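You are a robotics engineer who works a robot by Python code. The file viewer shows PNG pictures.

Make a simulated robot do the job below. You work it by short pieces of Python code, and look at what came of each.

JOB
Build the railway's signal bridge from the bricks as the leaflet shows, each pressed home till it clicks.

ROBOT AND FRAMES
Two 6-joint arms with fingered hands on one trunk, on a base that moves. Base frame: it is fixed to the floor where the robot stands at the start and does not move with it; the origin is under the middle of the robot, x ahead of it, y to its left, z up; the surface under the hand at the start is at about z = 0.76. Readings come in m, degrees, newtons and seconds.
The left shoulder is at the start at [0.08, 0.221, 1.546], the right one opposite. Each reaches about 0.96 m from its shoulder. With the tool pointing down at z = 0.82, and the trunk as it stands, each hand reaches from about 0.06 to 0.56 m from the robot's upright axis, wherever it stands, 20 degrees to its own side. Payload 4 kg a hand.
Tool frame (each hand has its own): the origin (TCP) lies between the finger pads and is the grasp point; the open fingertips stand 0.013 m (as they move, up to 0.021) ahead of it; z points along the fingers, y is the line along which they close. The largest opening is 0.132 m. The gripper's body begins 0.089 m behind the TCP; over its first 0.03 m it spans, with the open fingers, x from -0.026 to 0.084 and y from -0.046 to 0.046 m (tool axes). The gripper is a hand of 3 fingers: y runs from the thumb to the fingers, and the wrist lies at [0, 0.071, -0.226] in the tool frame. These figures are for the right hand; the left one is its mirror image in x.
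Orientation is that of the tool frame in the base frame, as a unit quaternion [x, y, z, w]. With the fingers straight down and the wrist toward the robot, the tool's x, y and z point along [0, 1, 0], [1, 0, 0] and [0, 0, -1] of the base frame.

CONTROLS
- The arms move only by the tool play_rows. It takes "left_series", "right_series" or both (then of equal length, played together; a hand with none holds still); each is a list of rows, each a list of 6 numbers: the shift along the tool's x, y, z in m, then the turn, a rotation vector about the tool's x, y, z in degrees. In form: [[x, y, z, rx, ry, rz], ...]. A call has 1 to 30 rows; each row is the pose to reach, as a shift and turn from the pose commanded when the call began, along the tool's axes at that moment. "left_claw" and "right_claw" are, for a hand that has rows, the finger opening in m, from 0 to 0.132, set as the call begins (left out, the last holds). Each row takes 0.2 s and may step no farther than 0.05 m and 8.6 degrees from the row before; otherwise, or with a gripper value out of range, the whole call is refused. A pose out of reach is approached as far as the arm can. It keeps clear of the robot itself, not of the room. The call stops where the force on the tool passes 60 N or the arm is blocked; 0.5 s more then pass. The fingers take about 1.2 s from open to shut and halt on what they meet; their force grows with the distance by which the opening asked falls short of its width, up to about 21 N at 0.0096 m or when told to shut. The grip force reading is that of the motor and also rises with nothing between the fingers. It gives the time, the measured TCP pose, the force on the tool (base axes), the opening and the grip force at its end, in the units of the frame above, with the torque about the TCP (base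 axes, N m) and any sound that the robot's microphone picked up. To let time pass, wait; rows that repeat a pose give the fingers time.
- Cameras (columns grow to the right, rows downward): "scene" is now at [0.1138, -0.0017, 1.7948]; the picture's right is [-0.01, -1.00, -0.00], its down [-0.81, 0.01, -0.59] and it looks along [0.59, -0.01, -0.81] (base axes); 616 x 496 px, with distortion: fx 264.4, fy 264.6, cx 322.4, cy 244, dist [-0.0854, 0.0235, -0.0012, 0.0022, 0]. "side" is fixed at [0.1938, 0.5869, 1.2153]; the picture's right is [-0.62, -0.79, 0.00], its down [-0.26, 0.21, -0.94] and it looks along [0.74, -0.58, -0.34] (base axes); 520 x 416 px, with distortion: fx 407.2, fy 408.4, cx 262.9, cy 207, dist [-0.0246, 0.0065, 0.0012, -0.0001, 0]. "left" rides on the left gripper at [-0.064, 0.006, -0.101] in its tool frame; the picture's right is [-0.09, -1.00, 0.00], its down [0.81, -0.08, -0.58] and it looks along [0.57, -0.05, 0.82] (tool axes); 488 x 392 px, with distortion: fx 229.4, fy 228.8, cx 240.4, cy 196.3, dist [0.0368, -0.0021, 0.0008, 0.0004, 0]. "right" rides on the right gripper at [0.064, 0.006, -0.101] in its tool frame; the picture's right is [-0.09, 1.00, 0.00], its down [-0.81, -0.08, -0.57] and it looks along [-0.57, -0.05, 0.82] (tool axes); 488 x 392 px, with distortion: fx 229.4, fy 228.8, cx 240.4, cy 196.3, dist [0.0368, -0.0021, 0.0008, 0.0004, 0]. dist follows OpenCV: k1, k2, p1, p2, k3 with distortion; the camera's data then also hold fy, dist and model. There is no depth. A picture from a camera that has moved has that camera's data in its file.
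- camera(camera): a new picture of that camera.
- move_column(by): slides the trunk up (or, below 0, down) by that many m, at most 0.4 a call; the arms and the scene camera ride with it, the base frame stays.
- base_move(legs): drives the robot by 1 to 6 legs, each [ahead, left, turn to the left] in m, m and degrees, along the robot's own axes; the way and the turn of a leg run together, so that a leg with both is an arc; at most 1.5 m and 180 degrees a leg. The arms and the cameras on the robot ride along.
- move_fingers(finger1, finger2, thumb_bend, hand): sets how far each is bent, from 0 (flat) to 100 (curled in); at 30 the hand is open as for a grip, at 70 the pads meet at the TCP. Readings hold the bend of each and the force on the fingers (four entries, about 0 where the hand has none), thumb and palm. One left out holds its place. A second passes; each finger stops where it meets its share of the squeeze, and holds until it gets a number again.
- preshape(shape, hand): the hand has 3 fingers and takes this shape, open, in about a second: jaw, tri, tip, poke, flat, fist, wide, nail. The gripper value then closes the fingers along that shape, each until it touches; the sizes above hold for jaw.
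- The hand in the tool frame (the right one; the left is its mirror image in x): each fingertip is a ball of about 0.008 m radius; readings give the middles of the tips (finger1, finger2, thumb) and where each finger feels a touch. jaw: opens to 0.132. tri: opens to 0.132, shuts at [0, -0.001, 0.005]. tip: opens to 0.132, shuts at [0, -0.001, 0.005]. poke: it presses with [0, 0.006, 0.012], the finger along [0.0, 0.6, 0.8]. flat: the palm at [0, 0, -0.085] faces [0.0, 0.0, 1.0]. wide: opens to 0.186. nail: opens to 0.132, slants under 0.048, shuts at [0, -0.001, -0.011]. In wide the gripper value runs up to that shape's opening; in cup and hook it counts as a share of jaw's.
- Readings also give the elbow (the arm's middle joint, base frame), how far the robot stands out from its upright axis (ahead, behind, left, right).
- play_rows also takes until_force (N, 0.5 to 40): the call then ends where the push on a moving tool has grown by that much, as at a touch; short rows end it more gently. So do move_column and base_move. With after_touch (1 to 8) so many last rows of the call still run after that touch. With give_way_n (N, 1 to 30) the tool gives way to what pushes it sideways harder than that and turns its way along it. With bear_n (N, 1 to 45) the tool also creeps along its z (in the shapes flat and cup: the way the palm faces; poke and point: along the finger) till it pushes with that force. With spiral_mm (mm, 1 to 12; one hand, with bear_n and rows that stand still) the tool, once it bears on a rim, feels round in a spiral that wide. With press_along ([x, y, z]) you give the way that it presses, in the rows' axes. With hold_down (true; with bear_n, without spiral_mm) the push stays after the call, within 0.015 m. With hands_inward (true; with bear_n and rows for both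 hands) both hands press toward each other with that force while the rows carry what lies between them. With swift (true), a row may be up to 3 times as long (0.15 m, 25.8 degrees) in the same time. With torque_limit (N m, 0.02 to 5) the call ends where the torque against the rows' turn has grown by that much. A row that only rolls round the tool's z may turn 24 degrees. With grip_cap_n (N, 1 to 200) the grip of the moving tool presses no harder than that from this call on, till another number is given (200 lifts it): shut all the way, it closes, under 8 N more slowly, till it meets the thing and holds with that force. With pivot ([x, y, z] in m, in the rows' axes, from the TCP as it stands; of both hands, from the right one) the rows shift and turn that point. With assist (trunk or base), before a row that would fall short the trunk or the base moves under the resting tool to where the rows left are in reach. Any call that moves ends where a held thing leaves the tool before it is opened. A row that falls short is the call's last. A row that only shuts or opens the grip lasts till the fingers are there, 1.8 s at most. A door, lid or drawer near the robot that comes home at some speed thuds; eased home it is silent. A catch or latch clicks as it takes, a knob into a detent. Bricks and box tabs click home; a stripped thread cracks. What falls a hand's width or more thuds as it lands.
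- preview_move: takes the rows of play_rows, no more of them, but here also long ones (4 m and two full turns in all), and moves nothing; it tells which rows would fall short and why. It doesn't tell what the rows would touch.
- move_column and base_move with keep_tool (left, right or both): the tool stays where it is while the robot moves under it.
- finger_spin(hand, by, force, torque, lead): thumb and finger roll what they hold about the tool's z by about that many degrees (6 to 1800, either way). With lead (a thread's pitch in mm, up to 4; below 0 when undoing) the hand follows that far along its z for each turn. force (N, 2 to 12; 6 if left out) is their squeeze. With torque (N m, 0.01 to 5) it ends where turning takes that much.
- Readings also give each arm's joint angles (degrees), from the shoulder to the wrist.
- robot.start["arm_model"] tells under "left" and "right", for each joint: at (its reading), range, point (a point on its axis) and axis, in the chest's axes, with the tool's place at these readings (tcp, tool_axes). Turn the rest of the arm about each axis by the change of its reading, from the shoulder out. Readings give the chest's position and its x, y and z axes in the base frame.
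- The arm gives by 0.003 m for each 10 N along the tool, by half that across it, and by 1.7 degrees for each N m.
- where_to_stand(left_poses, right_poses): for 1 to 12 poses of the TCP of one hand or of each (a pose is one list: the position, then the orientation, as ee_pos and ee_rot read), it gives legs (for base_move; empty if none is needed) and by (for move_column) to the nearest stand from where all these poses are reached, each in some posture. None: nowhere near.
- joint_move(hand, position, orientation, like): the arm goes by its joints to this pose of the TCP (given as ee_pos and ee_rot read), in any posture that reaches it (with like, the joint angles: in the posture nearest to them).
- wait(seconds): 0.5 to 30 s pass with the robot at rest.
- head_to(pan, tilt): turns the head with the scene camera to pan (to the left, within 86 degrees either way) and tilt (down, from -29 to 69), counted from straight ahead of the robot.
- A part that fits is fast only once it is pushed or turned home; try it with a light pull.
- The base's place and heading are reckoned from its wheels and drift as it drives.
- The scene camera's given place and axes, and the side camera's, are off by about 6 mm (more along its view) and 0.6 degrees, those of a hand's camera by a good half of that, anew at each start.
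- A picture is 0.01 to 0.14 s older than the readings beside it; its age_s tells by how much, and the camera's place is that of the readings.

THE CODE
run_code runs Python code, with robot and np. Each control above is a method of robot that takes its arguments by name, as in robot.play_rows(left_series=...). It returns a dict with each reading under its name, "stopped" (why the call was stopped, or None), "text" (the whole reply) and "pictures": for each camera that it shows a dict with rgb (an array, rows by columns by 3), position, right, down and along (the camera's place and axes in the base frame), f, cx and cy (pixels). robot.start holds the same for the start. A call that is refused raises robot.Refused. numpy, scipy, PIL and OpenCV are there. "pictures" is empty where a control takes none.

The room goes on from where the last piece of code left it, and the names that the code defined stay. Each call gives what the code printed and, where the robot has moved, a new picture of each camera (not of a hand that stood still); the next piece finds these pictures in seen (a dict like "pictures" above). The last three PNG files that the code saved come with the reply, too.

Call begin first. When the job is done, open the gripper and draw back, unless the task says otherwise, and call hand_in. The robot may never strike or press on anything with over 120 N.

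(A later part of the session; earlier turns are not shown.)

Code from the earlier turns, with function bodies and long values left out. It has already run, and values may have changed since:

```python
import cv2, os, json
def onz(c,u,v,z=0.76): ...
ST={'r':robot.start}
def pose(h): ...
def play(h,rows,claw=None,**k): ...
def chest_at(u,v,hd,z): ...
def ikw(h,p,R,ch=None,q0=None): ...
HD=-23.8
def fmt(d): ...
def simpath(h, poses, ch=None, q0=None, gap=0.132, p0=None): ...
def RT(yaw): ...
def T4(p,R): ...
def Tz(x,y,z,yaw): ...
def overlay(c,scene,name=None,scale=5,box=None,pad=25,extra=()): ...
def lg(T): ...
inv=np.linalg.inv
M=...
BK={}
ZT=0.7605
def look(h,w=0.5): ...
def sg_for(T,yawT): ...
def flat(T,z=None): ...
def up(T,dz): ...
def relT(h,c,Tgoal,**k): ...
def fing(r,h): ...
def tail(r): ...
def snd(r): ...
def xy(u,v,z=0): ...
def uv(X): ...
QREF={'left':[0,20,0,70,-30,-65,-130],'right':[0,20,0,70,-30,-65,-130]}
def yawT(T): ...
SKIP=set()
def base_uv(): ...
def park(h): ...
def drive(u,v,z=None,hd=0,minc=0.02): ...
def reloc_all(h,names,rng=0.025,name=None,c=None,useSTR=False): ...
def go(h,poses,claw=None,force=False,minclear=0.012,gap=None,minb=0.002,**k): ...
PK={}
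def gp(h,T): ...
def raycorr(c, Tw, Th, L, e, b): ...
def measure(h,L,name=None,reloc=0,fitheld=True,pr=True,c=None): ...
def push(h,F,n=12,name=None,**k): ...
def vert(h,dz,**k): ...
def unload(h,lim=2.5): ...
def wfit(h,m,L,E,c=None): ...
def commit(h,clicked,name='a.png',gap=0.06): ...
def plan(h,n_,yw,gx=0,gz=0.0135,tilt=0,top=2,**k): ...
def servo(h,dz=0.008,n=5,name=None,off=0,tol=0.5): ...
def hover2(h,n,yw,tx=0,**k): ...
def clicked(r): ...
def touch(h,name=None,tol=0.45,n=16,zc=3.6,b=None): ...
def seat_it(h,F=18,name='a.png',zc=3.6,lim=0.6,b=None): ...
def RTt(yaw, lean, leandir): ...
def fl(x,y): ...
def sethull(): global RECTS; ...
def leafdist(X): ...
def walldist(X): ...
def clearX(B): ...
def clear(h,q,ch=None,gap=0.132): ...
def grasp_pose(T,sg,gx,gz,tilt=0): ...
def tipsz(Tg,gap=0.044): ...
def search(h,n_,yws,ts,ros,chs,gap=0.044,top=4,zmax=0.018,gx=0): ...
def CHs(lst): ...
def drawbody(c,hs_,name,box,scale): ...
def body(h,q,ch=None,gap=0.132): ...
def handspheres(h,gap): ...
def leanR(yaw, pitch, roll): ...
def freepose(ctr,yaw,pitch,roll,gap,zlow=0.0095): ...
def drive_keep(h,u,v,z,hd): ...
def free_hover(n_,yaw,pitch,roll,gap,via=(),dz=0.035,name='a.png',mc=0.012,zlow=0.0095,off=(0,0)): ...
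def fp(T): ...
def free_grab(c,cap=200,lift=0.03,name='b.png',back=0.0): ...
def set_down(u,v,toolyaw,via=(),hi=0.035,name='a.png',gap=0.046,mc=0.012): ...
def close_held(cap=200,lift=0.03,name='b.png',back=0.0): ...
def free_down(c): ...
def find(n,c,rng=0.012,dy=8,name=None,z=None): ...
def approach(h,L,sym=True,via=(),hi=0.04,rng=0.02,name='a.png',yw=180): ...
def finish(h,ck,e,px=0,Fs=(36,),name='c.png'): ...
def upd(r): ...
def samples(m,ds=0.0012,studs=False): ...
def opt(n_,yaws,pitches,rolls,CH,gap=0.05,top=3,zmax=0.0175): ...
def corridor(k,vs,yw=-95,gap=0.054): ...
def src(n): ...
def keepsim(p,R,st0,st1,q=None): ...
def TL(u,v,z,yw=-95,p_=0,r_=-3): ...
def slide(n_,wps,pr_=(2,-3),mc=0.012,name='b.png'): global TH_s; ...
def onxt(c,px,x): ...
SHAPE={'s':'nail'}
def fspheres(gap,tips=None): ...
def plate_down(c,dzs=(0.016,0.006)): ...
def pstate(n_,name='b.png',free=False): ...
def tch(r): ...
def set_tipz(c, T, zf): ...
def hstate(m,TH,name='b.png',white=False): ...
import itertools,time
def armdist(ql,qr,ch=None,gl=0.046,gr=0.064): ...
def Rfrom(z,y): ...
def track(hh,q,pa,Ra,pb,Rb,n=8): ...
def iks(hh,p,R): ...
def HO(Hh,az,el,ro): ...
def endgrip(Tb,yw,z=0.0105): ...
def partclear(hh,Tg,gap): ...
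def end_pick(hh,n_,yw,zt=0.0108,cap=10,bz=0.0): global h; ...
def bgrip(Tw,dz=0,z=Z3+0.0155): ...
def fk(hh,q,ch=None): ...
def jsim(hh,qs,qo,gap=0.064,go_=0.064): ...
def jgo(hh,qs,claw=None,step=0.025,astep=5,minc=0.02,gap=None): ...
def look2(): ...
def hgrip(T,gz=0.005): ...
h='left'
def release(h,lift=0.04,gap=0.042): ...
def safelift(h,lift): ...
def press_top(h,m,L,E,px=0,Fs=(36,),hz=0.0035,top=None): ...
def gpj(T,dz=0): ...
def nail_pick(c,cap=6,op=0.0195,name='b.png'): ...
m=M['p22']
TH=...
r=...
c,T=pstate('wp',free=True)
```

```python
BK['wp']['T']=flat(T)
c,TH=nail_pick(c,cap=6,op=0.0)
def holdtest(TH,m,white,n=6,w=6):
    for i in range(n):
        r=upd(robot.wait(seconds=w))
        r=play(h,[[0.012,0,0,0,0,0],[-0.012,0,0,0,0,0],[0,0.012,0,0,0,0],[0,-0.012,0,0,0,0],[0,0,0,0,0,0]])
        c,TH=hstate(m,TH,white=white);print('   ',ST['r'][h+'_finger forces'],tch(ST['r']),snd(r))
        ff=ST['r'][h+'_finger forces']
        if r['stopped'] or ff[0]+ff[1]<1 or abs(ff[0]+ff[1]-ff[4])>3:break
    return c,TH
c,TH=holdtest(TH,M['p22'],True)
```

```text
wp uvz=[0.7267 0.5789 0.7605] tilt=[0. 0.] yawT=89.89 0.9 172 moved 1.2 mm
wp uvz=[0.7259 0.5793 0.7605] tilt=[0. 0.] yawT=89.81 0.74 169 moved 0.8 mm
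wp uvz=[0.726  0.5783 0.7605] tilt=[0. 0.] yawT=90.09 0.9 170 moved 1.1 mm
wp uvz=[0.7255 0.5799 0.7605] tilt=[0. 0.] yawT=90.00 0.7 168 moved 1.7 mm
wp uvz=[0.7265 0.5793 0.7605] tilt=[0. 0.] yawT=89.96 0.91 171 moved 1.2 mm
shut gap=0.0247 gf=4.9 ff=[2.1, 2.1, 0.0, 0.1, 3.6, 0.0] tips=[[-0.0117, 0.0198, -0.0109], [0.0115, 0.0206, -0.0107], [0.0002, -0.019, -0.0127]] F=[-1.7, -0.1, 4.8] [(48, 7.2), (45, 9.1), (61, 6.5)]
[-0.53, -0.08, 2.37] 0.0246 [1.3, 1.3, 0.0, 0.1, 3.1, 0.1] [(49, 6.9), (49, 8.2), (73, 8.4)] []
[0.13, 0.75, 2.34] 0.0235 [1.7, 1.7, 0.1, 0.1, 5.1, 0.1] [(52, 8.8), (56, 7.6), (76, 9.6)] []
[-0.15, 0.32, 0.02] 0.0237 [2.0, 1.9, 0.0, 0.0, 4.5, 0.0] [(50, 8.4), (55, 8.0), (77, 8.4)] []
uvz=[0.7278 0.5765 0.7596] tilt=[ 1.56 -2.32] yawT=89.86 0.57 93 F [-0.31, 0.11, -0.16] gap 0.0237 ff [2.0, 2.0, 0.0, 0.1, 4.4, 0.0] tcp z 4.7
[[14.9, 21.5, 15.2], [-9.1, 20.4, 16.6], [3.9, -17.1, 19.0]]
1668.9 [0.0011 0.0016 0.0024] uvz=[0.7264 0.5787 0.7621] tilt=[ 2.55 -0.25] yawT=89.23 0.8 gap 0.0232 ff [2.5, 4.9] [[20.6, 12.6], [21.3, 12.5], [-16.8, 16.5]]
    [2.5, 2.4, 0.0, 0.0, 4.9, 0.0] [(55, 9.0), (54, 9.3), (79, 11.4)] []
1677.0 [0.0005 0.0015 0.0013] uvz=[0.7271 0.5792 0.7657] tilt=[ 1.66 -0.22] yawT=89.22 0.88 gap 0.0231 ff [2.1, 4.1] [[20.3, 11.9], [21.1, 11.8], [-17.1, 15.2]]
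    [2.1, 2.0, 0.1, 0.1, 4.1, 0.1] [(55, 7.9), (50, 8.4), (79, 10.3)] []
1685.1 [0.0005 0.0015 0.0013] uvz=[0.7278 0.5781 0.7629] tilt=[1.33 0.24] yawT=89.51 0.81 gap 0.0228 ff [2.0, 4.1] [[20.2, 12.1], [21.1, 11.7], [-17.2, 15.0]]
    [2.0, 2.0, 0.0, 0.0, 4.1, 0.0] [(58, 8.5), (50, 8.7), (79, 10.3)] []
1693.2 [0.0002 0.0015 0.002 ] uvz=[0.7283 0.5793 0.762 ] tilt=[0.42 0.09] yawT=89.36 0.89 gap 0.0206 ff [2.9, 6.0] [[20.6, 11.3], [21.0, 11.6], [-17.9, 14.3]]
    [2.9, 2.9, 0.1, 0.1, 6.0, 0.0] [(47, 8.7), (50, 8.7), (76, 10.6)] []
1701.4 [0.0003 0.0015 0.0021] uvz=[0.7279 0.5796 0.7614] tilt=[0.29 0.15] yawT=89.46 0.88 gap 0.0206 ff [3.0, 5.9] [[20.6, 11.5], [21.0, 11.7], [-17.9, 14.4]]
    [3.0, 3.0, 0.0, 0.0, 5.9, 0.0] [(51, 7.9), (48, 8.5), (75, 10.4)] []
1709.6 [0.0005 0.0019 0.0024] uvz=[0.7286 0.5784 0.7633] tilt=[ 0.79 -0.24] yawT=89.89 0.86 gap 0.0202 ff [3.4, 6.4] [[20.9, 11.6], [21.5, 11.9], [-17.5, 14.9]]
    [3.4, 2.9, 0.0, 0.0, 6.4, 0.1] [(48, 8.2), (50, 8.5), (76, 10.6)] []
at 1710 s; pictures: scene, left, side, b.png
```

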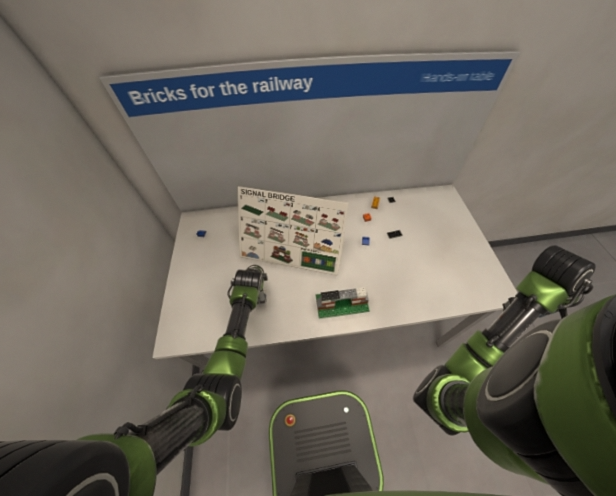

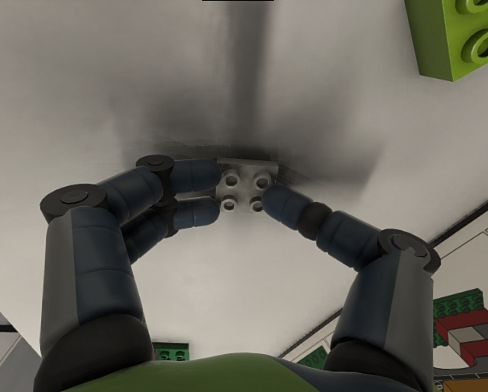

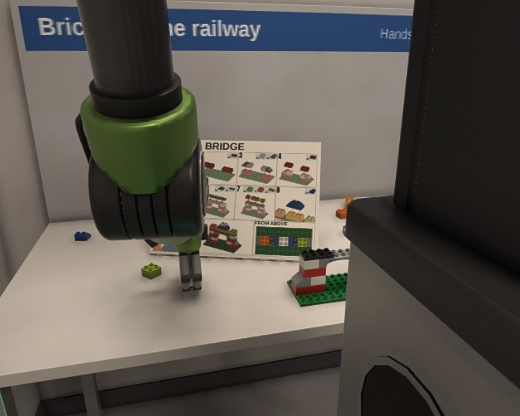

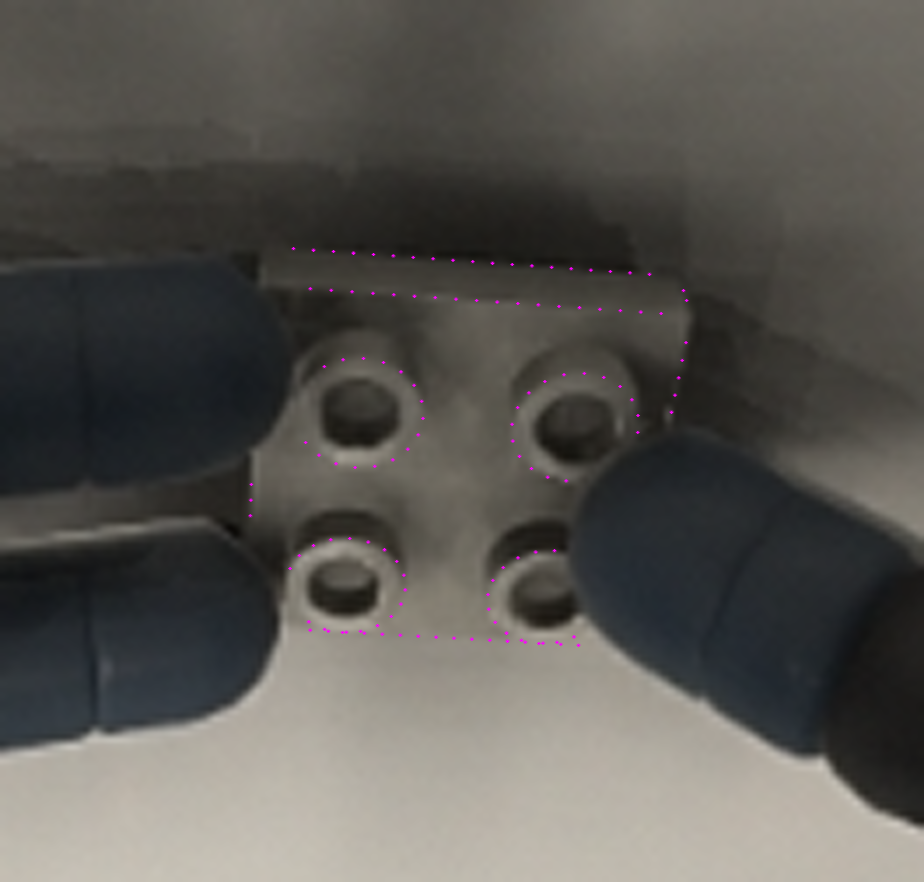

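```python
vert(h,0.005,step=0.002)
c,TH=holdtest(TH,M['p22'],True,n=7)
```

```text
1718.8 [0.0005 0.0019 0.0026] uvz=[0.7282 0.5768 0.7678] tilt=[-0.   -0.41] yawT=89.71 0.88 gap 0.0205 ff [2.7, 5.5] [[21.0, 12.8], [20.9, 12.8], [-16.9, 14.5]]
    [2.7, 2.6, 0.0, 0.0, 5.5, 0.1] [(56, 9.5), (55, 8.2), (80, 10.5)] []
1727.0 [0.0006 0.002  0.0027] uvz=[0.7276 0.5781 0.7668] tilt=[-0.23 -0.37] yawT=89.84 0.89 gap 0.0205 ff [2.7, 5.5] [[21.0, 13.0], [20.9, 12.9], [-16.9, 14.5]]
    [2.7, 2.7, 0.0, 0.1, 5.5, 0.1] [(56, 8.4), (53, 8.7), (78, 10.2)] []
1735.2 [0.0006 0.002  0.0029] uvz=[0.7278 0.5786 0.7681] tilt=[-0.33 -0.38] yawT=89.83 0.89 gap 0.0205 ff [2.8, 5.5] [[21.0, 13.1], [20.9, 13.1], [-16.9, 14.7]]
    [2.8, 2.8, 0.0, 0.1, 5.5, 0.0] [(54, 9.2), (56, 8.9), (80, 9.8)] []
1743.4 [0.0006 0.002  0.0028] uvz=[0.7285 0.578  0.7686] tilt=[-0.2 -0.5] yawT=89.76 0.91 gap 0.0205 ff [2.7, 5.5] [[21.0, 13.0], [20.9, 13.0], [-16.9, 14.6]]
    [2.7, 2.7, 0.1, 0.0, 5.5, 0.1] [(53, 8.8), (50, 8.9), (85, 9.6)] []
1751.6 [0.0004 0.0015 0.0026] uvz=[0.7271 0.5783 0.7677] tilt=[ 0.23 -0.48] yawT=89.77 0.9 gap 0.0203 ff [2.8, 6.2] [[20.7, 12.7], [20.5, 12.7], [-17.2, 14.6]]
    [2.8, 3.3, 0.1, 0.0, 6.2, 0.0] [(58, 8.7), (58, 8.9), (79, 10.7)] []
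1759.8 [0.0004 0.0015 0.0025] uvz=[0.7279 0.5787 0.7692] tilt=[ 0.24 -0.53] yawT=89.70 0.91 gap 0.0203 ff [3.0, 6.2] [[20.6, 12.6], [20.5, 12.6], [-17.3, 14.5]]
    [3.0, 3.2, 0.0, 0.1, 6.2, 0.0] [(54, 8.9), (45, 8.4), (82, 10.3)] []
1768.0 [-0.0006  0.0002  0.0027] uvz=[0.7348 0.5799 0.7678] tilt=[ 0.22 -0.67] yawT=89.36 0.46 gap 0.0002 ff [0.1, 0.0] [[5.0, 14.6], [4.7, 14.4], [-5.5, 15.8]]
    [0.1, 0.0, 0.0, 0.0, 0.0, 0.0] [] ['stopped in row 5 (left hand): the held thing left the tool; the commanded pose is now the measured one']
at 1768 s; pictures: scene, left, side, b.png
```

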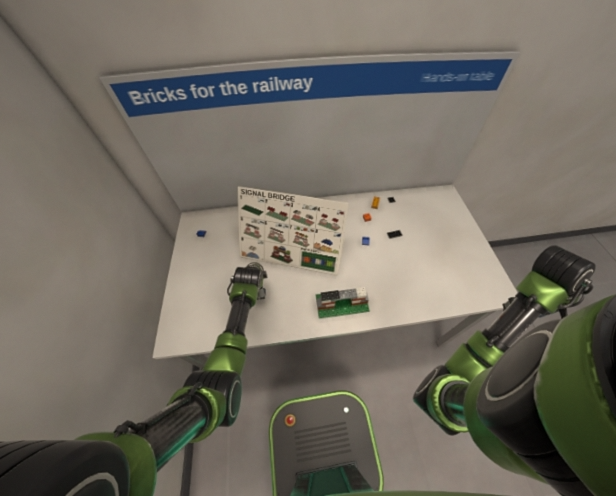

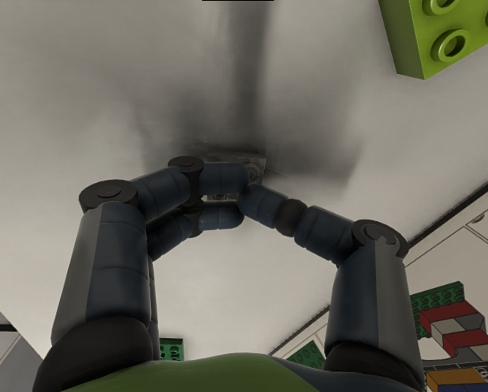

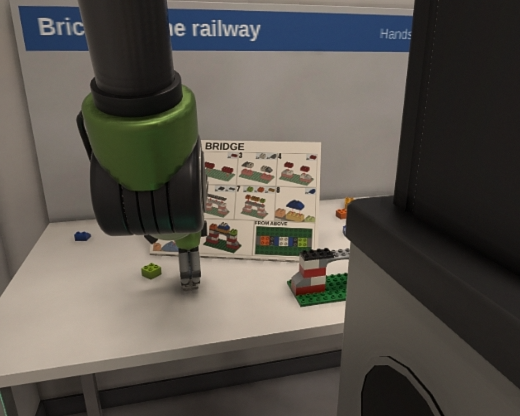

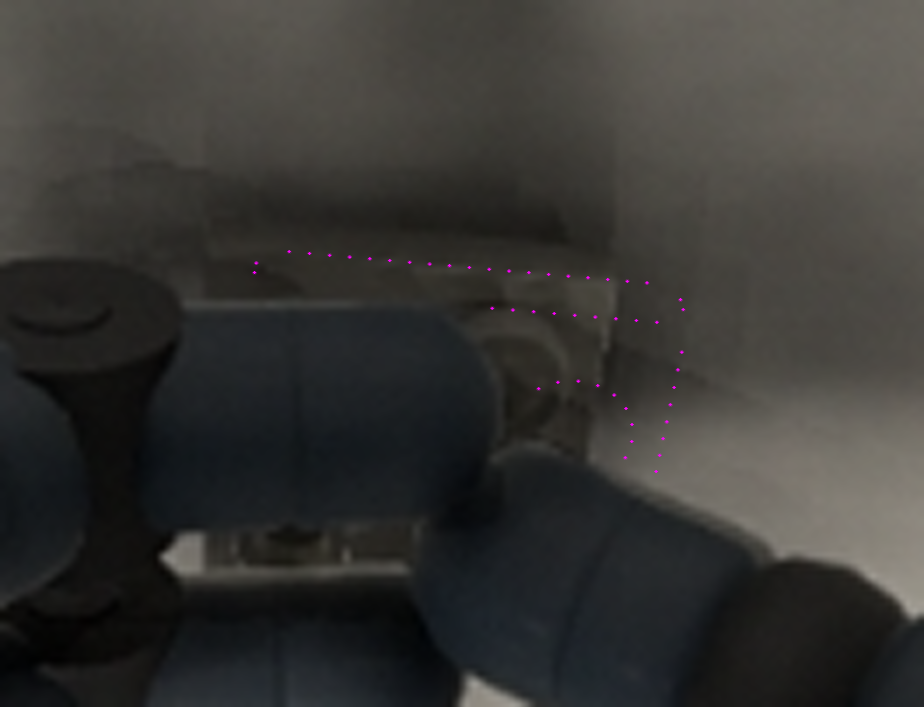

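```python
vert(h,0.05);r=play(h,[[0]*6]*6,0.044,grip_cap_n=200)
c=look(h);T,inf=find('wp',c,0.012,14,'a.png');BK['wp']['T']=T
def npose(n_,yw,gz=-0.007):
    T=flat(BK[n_]['T'])
    if BK[n_]['k'] in('b22','p22'):T=max([T,T@Tz(0,0,0,90)],key=lambda t:abs(t[:3,1]@RT(yw)[:,1]))
    return grasp_pose(T,sg_for(T,yw),0,gz)
def scan(tasks,us,vs,zs,hds,top=6,hh='left'):
    res=[]
    for u,v,z,hd in itertools.product(us,vs,zs,hds):
        ch=chest_at(u,v,HD+hd,z);mm=[];cl=None
        for n_,Tg,shape in tasks:
            SHAPE['s']=shape;SKIP.add(n_);q,e,mg=ikw(hh,Tg[:3,3],Tg[:3,:3],ch,QREF[hh]);c_=clear(hh,q,ch,0.044);SKIP.discard(n_)
            if e>1e-3:break
            mm.append(round(min(mg,abs(q[5])-10)));cl=c_ if cl is None else {k:min(cl[k],c_[k]) for k in cl}
        else:res.append((min(min(mm),22)+min(cl['leaf'],0.04)*500+min(cl['back'],0.03)*300-abs(hd)*0.02,u,v,z,hd,mm,cl))
    res.sort(key=lambda a:-a[0])
    for a in res[:top]:print(a[1:6],fmt(a[6]))
    return res
tasks=[('black22',npose('black22',-87),'nail'),('yellow',npose('yellow',-115,0.016),'nail'),('yellow',npose('yellow',-115,0.09),'jaw'),('black22',npose('black22',-87,0.05),'nail')]
res=scan(tasks,(0.40,0.435),(0.03,0.08,0.14),(1.26,1.30,1.34,1.38,1.42),(0,-20,-35,-45))
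res=scan(tasks+[('blackR',npose('blackR',-174),'nail')],(0.40,0.435),(0.03,0.08,0.14),(1.26,1.30,1.34,1.38,1.42),(0,-20,-35,-45));SHAPE['s']='nail'
```

```text
wp uvz=[0.7299 0.5792 0.7605] tilt=[0. 0.] yawT=89.95 0.93 180 moved 3.4 mm
(0.435, 0.03, 1.42, -45, [21, 30, 20, 10]) leaf=0.122 back=0.008 wall=0.887 table=0.001 bricks=0.005
(0.4, 0.03, 1.38, -45, [19, 27, 18, 8]) leaf=0.125 back=0.009 wall=0.887 table=0.001 bricks=0.005
(0.435, 0.03, 1.38, -35, [16, 24, 15, 7]) leaf=0.101 back=0.008 wall=0.852 table=0.001 bricks=0.005
(0.4, 0.03, 1.34, -35, [11, 22, 13, 6]) leaf=0.105 back=0.008 wall=0.852 table=0.001 bricks=0.005
(0.435, 0.03, 1.38, -45, [13, 24, 15, 4]) leaf=0.114 back=0.010 wall=0.887 table=0.001 bricks=0.005
(0.435, 0.08, 1.38, -45, [15, 22, 13, 4]) leaf=0.086 back=0.008 wall=0.837 table=0.001 bricks=0.005
(0.435, 0.03, 1.42, -45, [21, 30, 20, 10, 44]) leaf=0.122 back=0.008 wall=0.836 table=0.001 bricks=0.005
(0.4, 0.03, 1.38, -45, [19, 27, 18, 8, 38]) leaf=0.125 back=0.009 wall=0.854 table=0.001 bricks=0.005
(0.435, 0.03, 1.38, -35, [16, 24, 15, 7, 41]) leaf=0.101 back=0.008 wall=0.818 table=0.001 bricks=0.005
(0.4, 0.03, 1.34, -35, [11, 22, 13, 6, 38]) leaf=0.105 back=0.008 wall=0.838 table=0.001 bricks=0.005
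(0.435, 0.03, 1.38, -45, [13, 24, 15, 4, 36]) leaf=0.114 back=0.010 wall=0.832 table=0.001 bricks=0.005
(0.435, 0.08, 1.38, -45, [15, 22, 13, 4, 40]) leaf=0.086 back=0.008 wall=0.797 table=0.001 bricks=0.005
at 1772 s; pictures: scene, left, side, a.png
```

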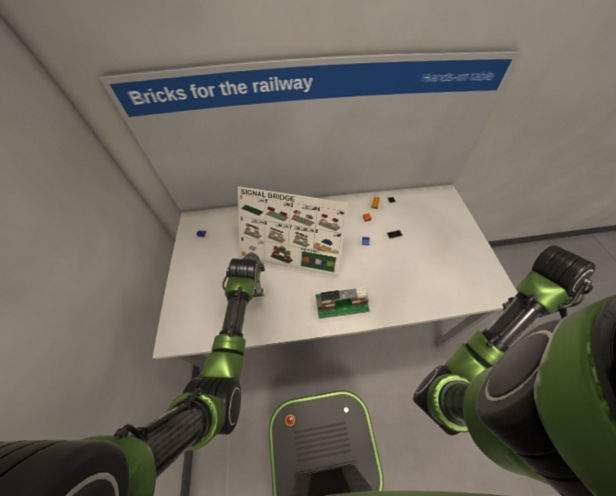

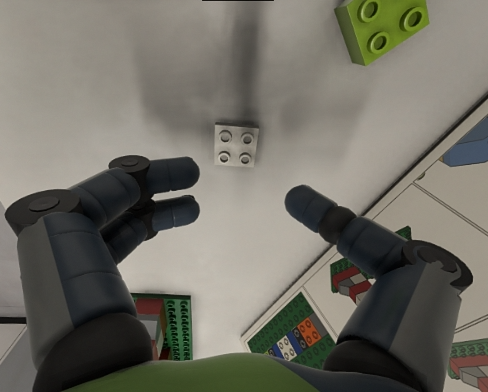

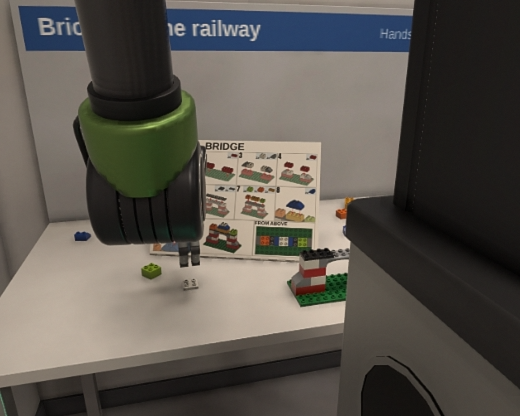

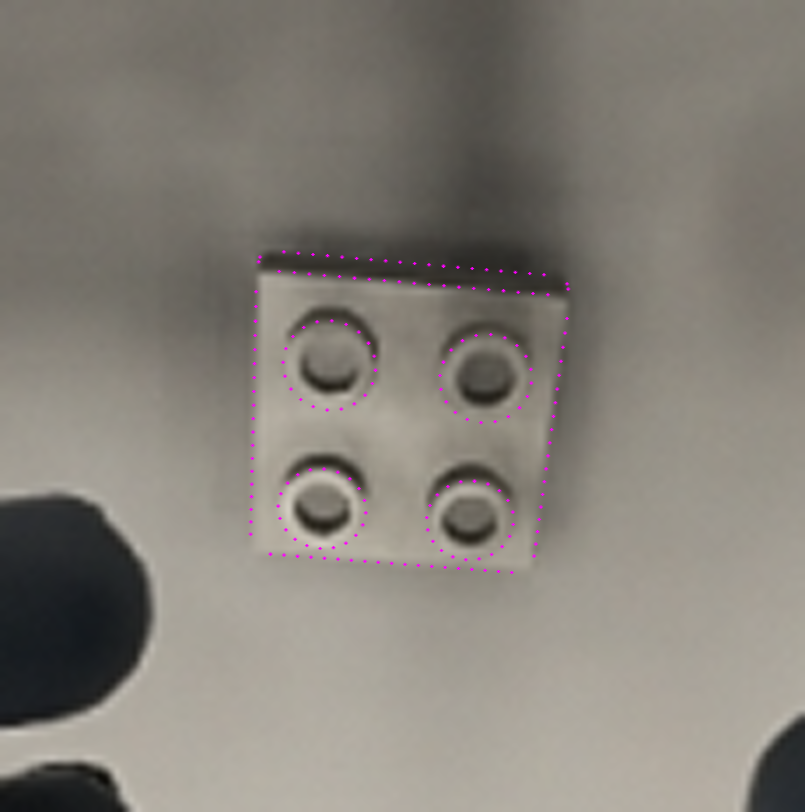

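```python
vert(h,0.04,step=0.02);r=upd(robot.preshape(shape='jaw',hand=h));SHAPE['s']='jaw';r=play(h,[[0]*6]*5,0.046)
ctr=BK['black22']['T'][:3,3]
B0=BK['black22']['T'].copy();Tn=Tz(*xy(1.06,-0.09,ZT),HD-115+90)
tasks=[('black22',freepose(ctr,-95,3,-1,0.046,0.0105),'jaw'),('black22',up(freepose(ctr,-95,3,-1,0.046,0.0105),0.04),'jaw'),('black22',grasp_pose(Tn,sg_for(Tn,-115),0,-0.007),'nail'),('yellow',npose('yellow',-115,0.016),'nail'),('yellow',npose('yellow',-115,0.09),'jaw'),('blackR',npose('blackR',-174),'nail')]
res=scan(tasks,(0.41,0.435),(0.06,0.10),(1.34,1.38,1.40,1.42,1.44),(-35,-45,-55));SHAPE['s']='jaw'
for n_,Tg,sh in tasks:
    SHAPE['s']=sh;SKIP.add(n_);ch=chest_at(res[0][1],res[0][2],HD+res[0][4],res[0][3]);q,e,mg=ikw(h,Tg[:3,3],Tg[:3,:3],ch,QREF[h]);print(n_,q.round(),fmt(clear(h,q,ch,0.044)));SKIP.clear()
SHAPE['s']='jaw'
```

```text
(0.41, 0.06, 1.44, -55, [25, 18, 29, 34, 24, 44]) leaf=0.135 back=0.030 wall=0.853 table=0.001 bricks=0.019
(0.435, 0.06, 1.44, -45, [20, 17, 27, 31, 21, 49]) leaf=0.111 back=0.028 wall=0.816 table=0.001 bricks=0.019
(0.41, 0.06, 1.42, -45, [16, 17, 27, 31, 21, 48]) leaf=0.114 back=0.029 wall=0.828 table=0.001 bricks=0.019
(0.41, 0.06, 1.42, -55, [21, 15, 25, 31, 21, 44]) leaf=0.130 back=0.031 wall=0.850 table=0.001 bricks=0.019
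(0.435, 0.06, 1.44, -55, [21, 15, 26, 32, 22, 45]) leaf=0.126 back=0.030 wall=0.837 table=0.001 bricks=0.019
(0.41, 0.1, 1.42, -55, [22, 15, 25, 29, 19, 47]) leaf=0.108 back=0.029 wall=0.819 table=0.001 bricks=0.019
black22 [ 25.  31.   0.  41. -38. -90. -58.] leaf=0.175 back=0.030 wall=0.896 table=0.003 bricks=0.019
black22 [ 25.  28.   0.  54. -38. -97. -64.] leaf=0.166 back=0.032 wall=0.896 table=0.043 bricks=0.035
black22 [ 20.  18.   0.  58. -39. -86. -74.] leaf=0.168 back=0.090 wall=0.896 table=0.001 bricks=0.036
yellow [ 34.  17.   0.  65. -41. -81. -88.] leaf=0.135 back=0.039 wall=0.896 table=0.024 bricks=0.030
yellow [ 34.  15.   0.  80. -40. -91. -97.] leaf=0.137 back=0.039 wall=0.896 table=0.082 bricks=0.081
blackR [  20.  -17.    0.   99.  -32.  -54. -126.] leaf=0.166 back=0.198 wall=0.853 table=0.001 bricks=0.075
at 1776 s; pictures: scene, left, side
```

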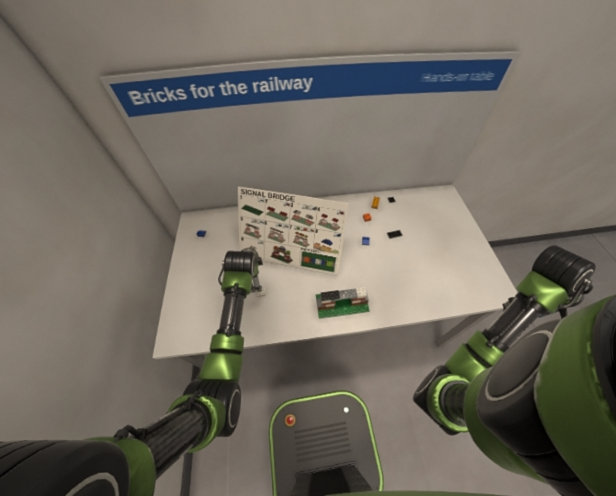

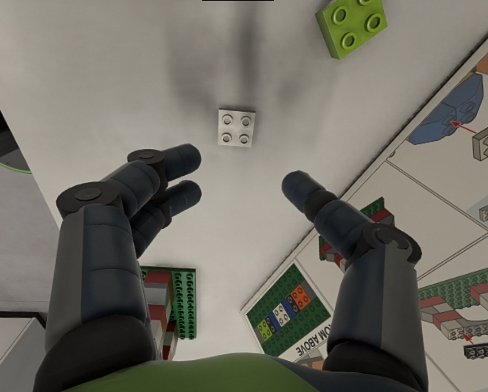

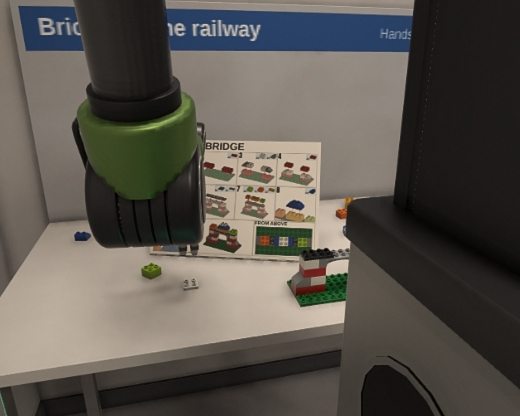

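```python
go(h,[(xy(0.64,0.52,0.96),RT(-150)),(xy(0.62,0.50,0.98),RT(-130))])
drive(0.20,0.08,1.44,0)
drive(0.42,0.06,1.44,-45)
print(uv(pose(h)[0]),yawT(T4(*pose(h))))
go(h,[(xy(0.90,-0.10,0.92),RT(-145)),(xy(1.0,-0.05,0.87),RT(-120))])
c=reloc_all(h,['black22','yellow','orange'],name='a.png')
```

```text
stand (array([0.1989, 0.08  ]), -25.9) 1.4403
stand (array([0.4218, 0.0576]), -72.1) 1.4404
[ 0.8037 -0.2361  0.9575] -176.7667301097864
map shift [ 4.8 -1.6  0.   0.   0.  -0.1] 0.55 429
at 1791 s; pictures: scene, right, left, side, a.png
```

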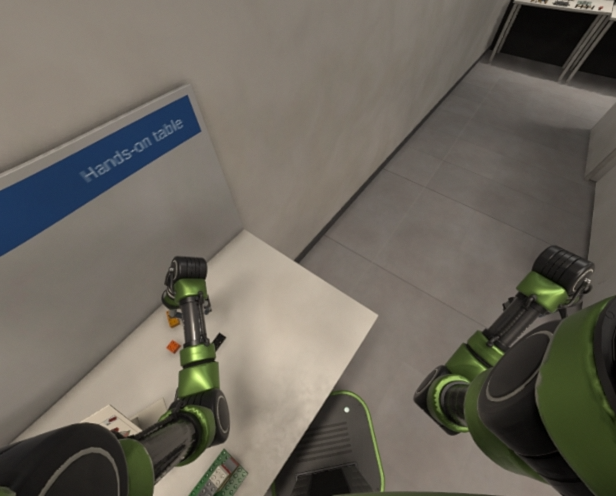

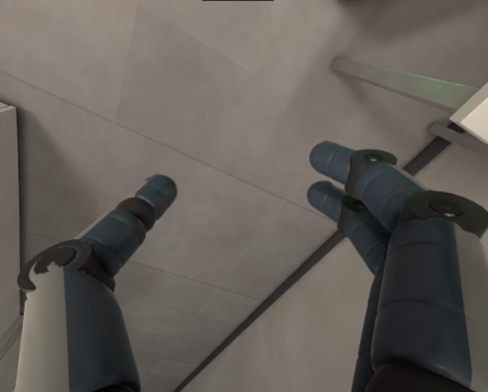

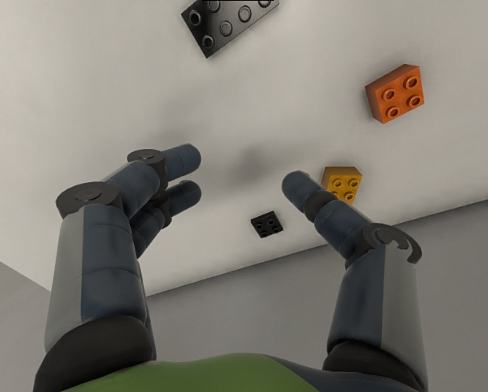

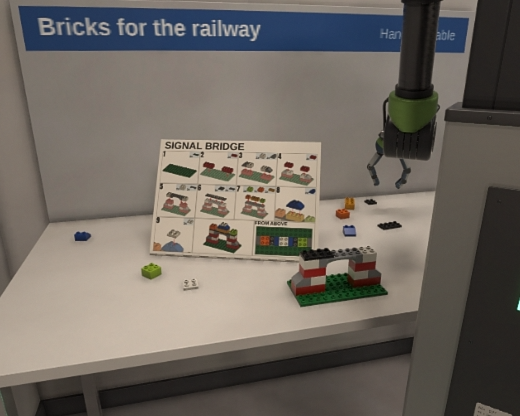

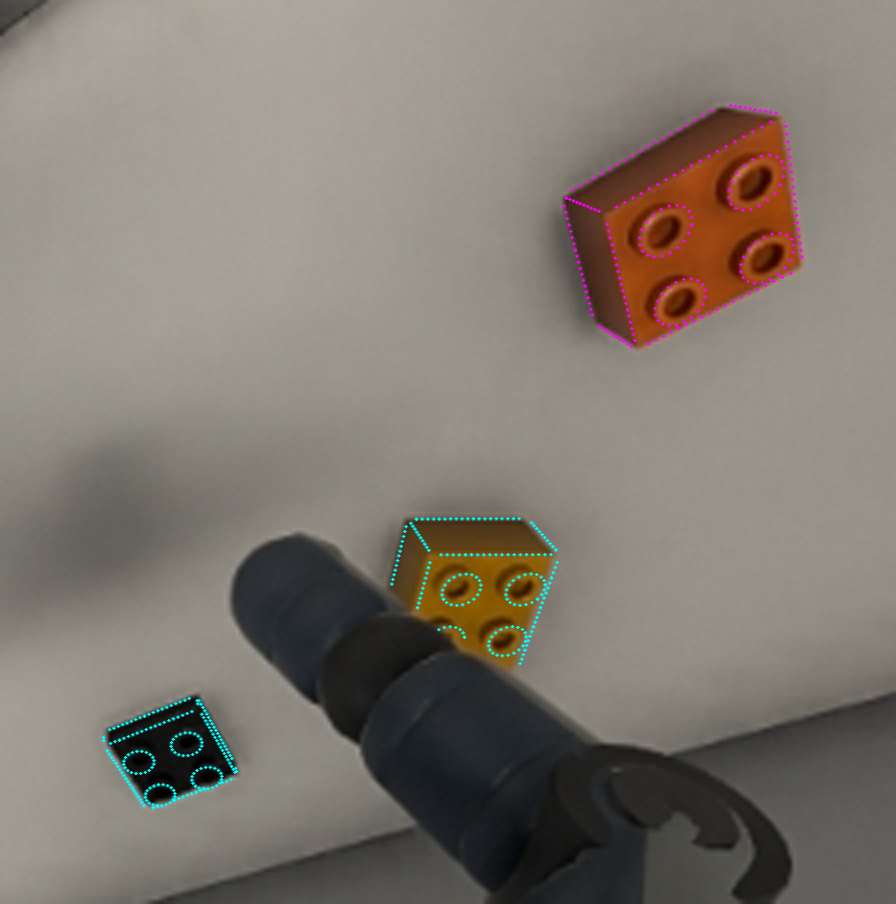

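```python
g=cv2.GaussianBlur(c['rgb'].astype(float).mean(2),(0,0),0.8);pts=[]
for x in(170,200,230,260,290,320,420,450):
    y0=int(296-(x-150)*0.288);col=g[y0-10:y0+10,x];k=np.argmin(np.diff(col));P_=onz(c,x,y0-10+k+0.5,ZT);pts.append(uv(P_)[:2]);print(x,uv(P_),'model wall dist %.4f'%walldist(P_[None])[0])
T,inf=find('black22',c,0.004,4);BK['black22']['T']=T
SHAPE['s']='nail';SKIP.add('black22')
for yw in(-87,-90,-93,-96):
  for p_ in(0,1):
    R=leanR(yw,p_,0);Tg=T4(T[:3,3]+R[:,2]*0.002,R);q,e,mg=ikw(h,Tg[:3,3],R,None,QREF[h]);print(yw,p_,round(mg),fmt(clear(h,q,None,0.044)))
SKIP.clear();SHAPE['s']='jaw'
```

```text
170 [ 1.1903 -0.2653  0.7605] model wall dist -0.0058
200 [ 1.1913 -0.2101  0.7605] model wall dist -0.0056
230 [ 1.1921 -0.1582  0.7605] model wall dist -0.0052
260 [ 1.1947 -0.1102  0.7605] model wall dist -0.0067
290 [ 1.1949 -0.0642  0.7605] model wall dist -0.0058
320 [ 1.1949 -0.0212  0.7605] model wall dist -0.0048
420 [1.199  0.1018 0.7605] model wall dist -0.0061
450 [1.1982 0.1335 0.7605] model wall dist -0.0046
black22 uvz=[ 1.1266 -0.0727  0.7605] tilt=[0. 0.] yawT=91.89 0.68 142 moved 1.4 mm
-87 0 0 leaf=0.213 back=0.011 wall=0.863 table=0.025 bricks=0.020
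-87 1 0 leaf=0.213 back=0.013 wall=0.863 table=0.023 bricks=0.019
-90 0 0 leaf=0.213 back=0.013 wall=0.863 table=0.023 bricks=0.019
-90 1 0 leaf=0.213 back=0.015 wall=0.863 table=0.021 bricks=0.018
-93 0 0 leaf=0.213 back=0.015 wall=0.863 table=0.022 bricks=0.019
-93 1 0 leaf=0.212 back=0.018 wall=0.863 table=0.020 bricks=0.017
-96 0 0 leaf=0.212 back=0.017 wall=0.863 table=0.020 bricks=0.018
-96 1 0 leaf=0.211 back=0.020 wall=0.863 table=0.017 bricks=0.016
at 1791 s; pictures: none, as the robot has not moved
```

```python
(u0,v0),a=base_uv();SHAPE['s']='nail';SKIP.add('black22')
for z in(1.42,1.41,1.40,1.39):
    ch=chest_at(u0,v0,a,z);s=[]
    for dz in(0,0.04):
        R=RT(-90);q,e,mg=ikw(h,T[:3,3]+[0,0,dz-0.002],R,ch,QREF[h]);s.append((round(mg) if e<1e-3 else -1,q.round()[[3,5]].tolist(),round(clear(h,q,ch,0.044)['back'],3)))
    print(z,s)
SKIP.clear();SHAPE['s']='jaw'
r=upd(robot.move_column(by=-0.035,keep_tool=h));print(ST['r']['chest position'])
r=upd(robot.preshape(shape='nail',hand=h));SHAPE['s']='nail';r=play(h,[[0]*6]*6,0.044)
c=hover2(h,'yellow',-115,gz=0.016,gap=0.044,dz=0.03)
```

```text
1.42 [(-1, [14.0, -84.0], np.float64(0.007)), (17, [38.0, -98.0], np.float64(0.012))]
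1.41 [(6, [20.0, -88.0], np.float64(0.01)), (15, [42.0, -100.0], np.float64(0.012))]
1.4 [(15, [29.0, -92.0], np.float64(0.011)), (13, [45.0, -102.0], np.float64(0.013))]
1.39 [(20, [34.0, -95.0], np.float64(0.011)), (11, [48.0, -104.0], np.float64(0.014))]
[0.3952, -0.117, 1.4063]
yellow uvz=[1.1124 0.0132 0.7605] tilt=[0. 0.] yawT=154.72 0.65 196 moved 1.4 mm
at 1798 s; pictures: scene, right, left, side, a.png
```

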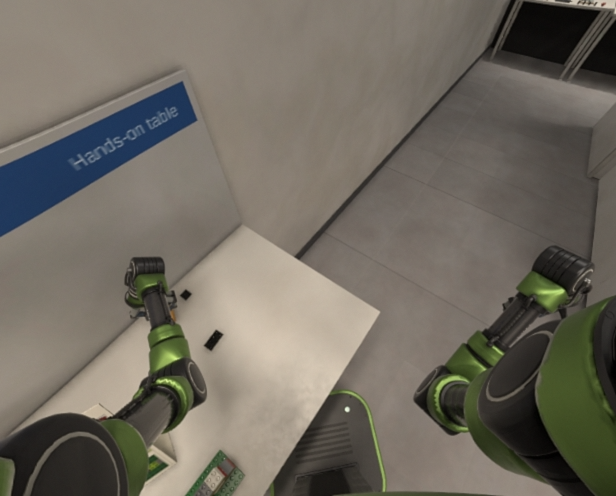

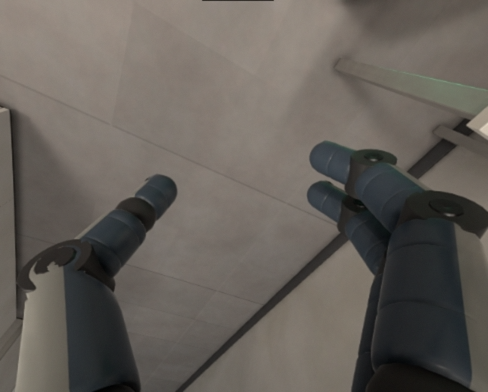

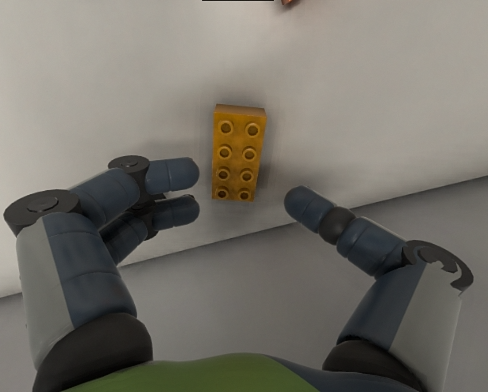

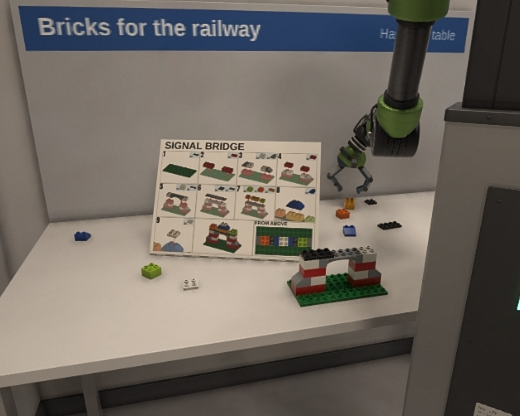

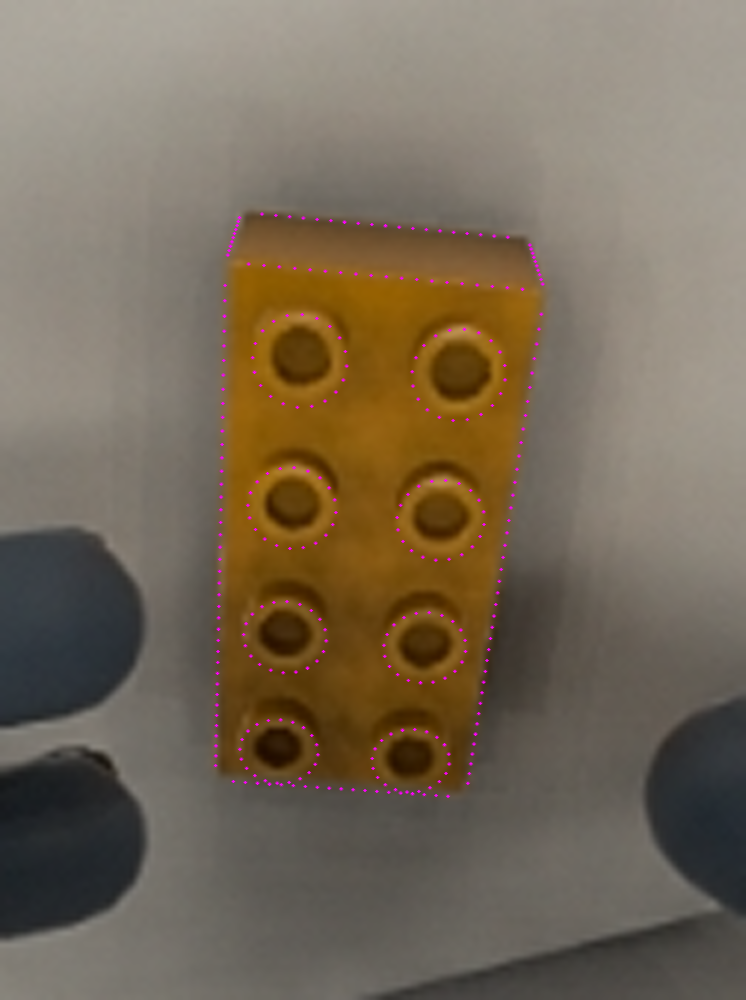

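```python
r=upd(robot.move_column(by=-0.009,keep_tool=h));print(ST['r']['chest position'])
c=look(h);T,inf=find('yellow',c,0.003,2);BK['yellow']['T']=T
c=hover2(h,'black22',-88,gz=-0.007,gap=0.044,dz=0.032,via=[T4(xy(1.105,-0.05,0.805),RT(-100))],minclear=0.008,step=0.015,astep=4)
print(ST['r']['chest position'],ST['r'][h+'_joint angles'],ST['r'][h+'_mean force'])
SKIP.add('black22');Tg=gp(h,BK['black22']['T']);ok,mm,cl,q,w=simpath(h,[(Tg[:3,3],Tg[:3,:3])],gap=0.044);SKIP.clear();print(ok,mm,fmt(cl))
```

```text
[0.3956, -0.1169, 1.3983]
yellow uvz=[1.1125 0.0134 0.7605] tilt=[0. 0.] yawT=154.34 0.66 196 moved 0.3 mm
black22 uvz=[ 1.1262 -0.0731  0.7605] tilt=[0. 0.] yawT=-178.07 0.61 126 moved 0.6 mm
[0.3949, -0.1191, 1.3997] [15.3, 35.8, 0.0, 43.6, -33.6, -101.2, -58.3] [0.16, 0.0, 0.1]
True 11.456026059280688 leaf=0.160 back=0.009 wall=0.866 table=0.001 bricks=0.003
at 1803 s; pictures: scene, right, left, side, a.png
```

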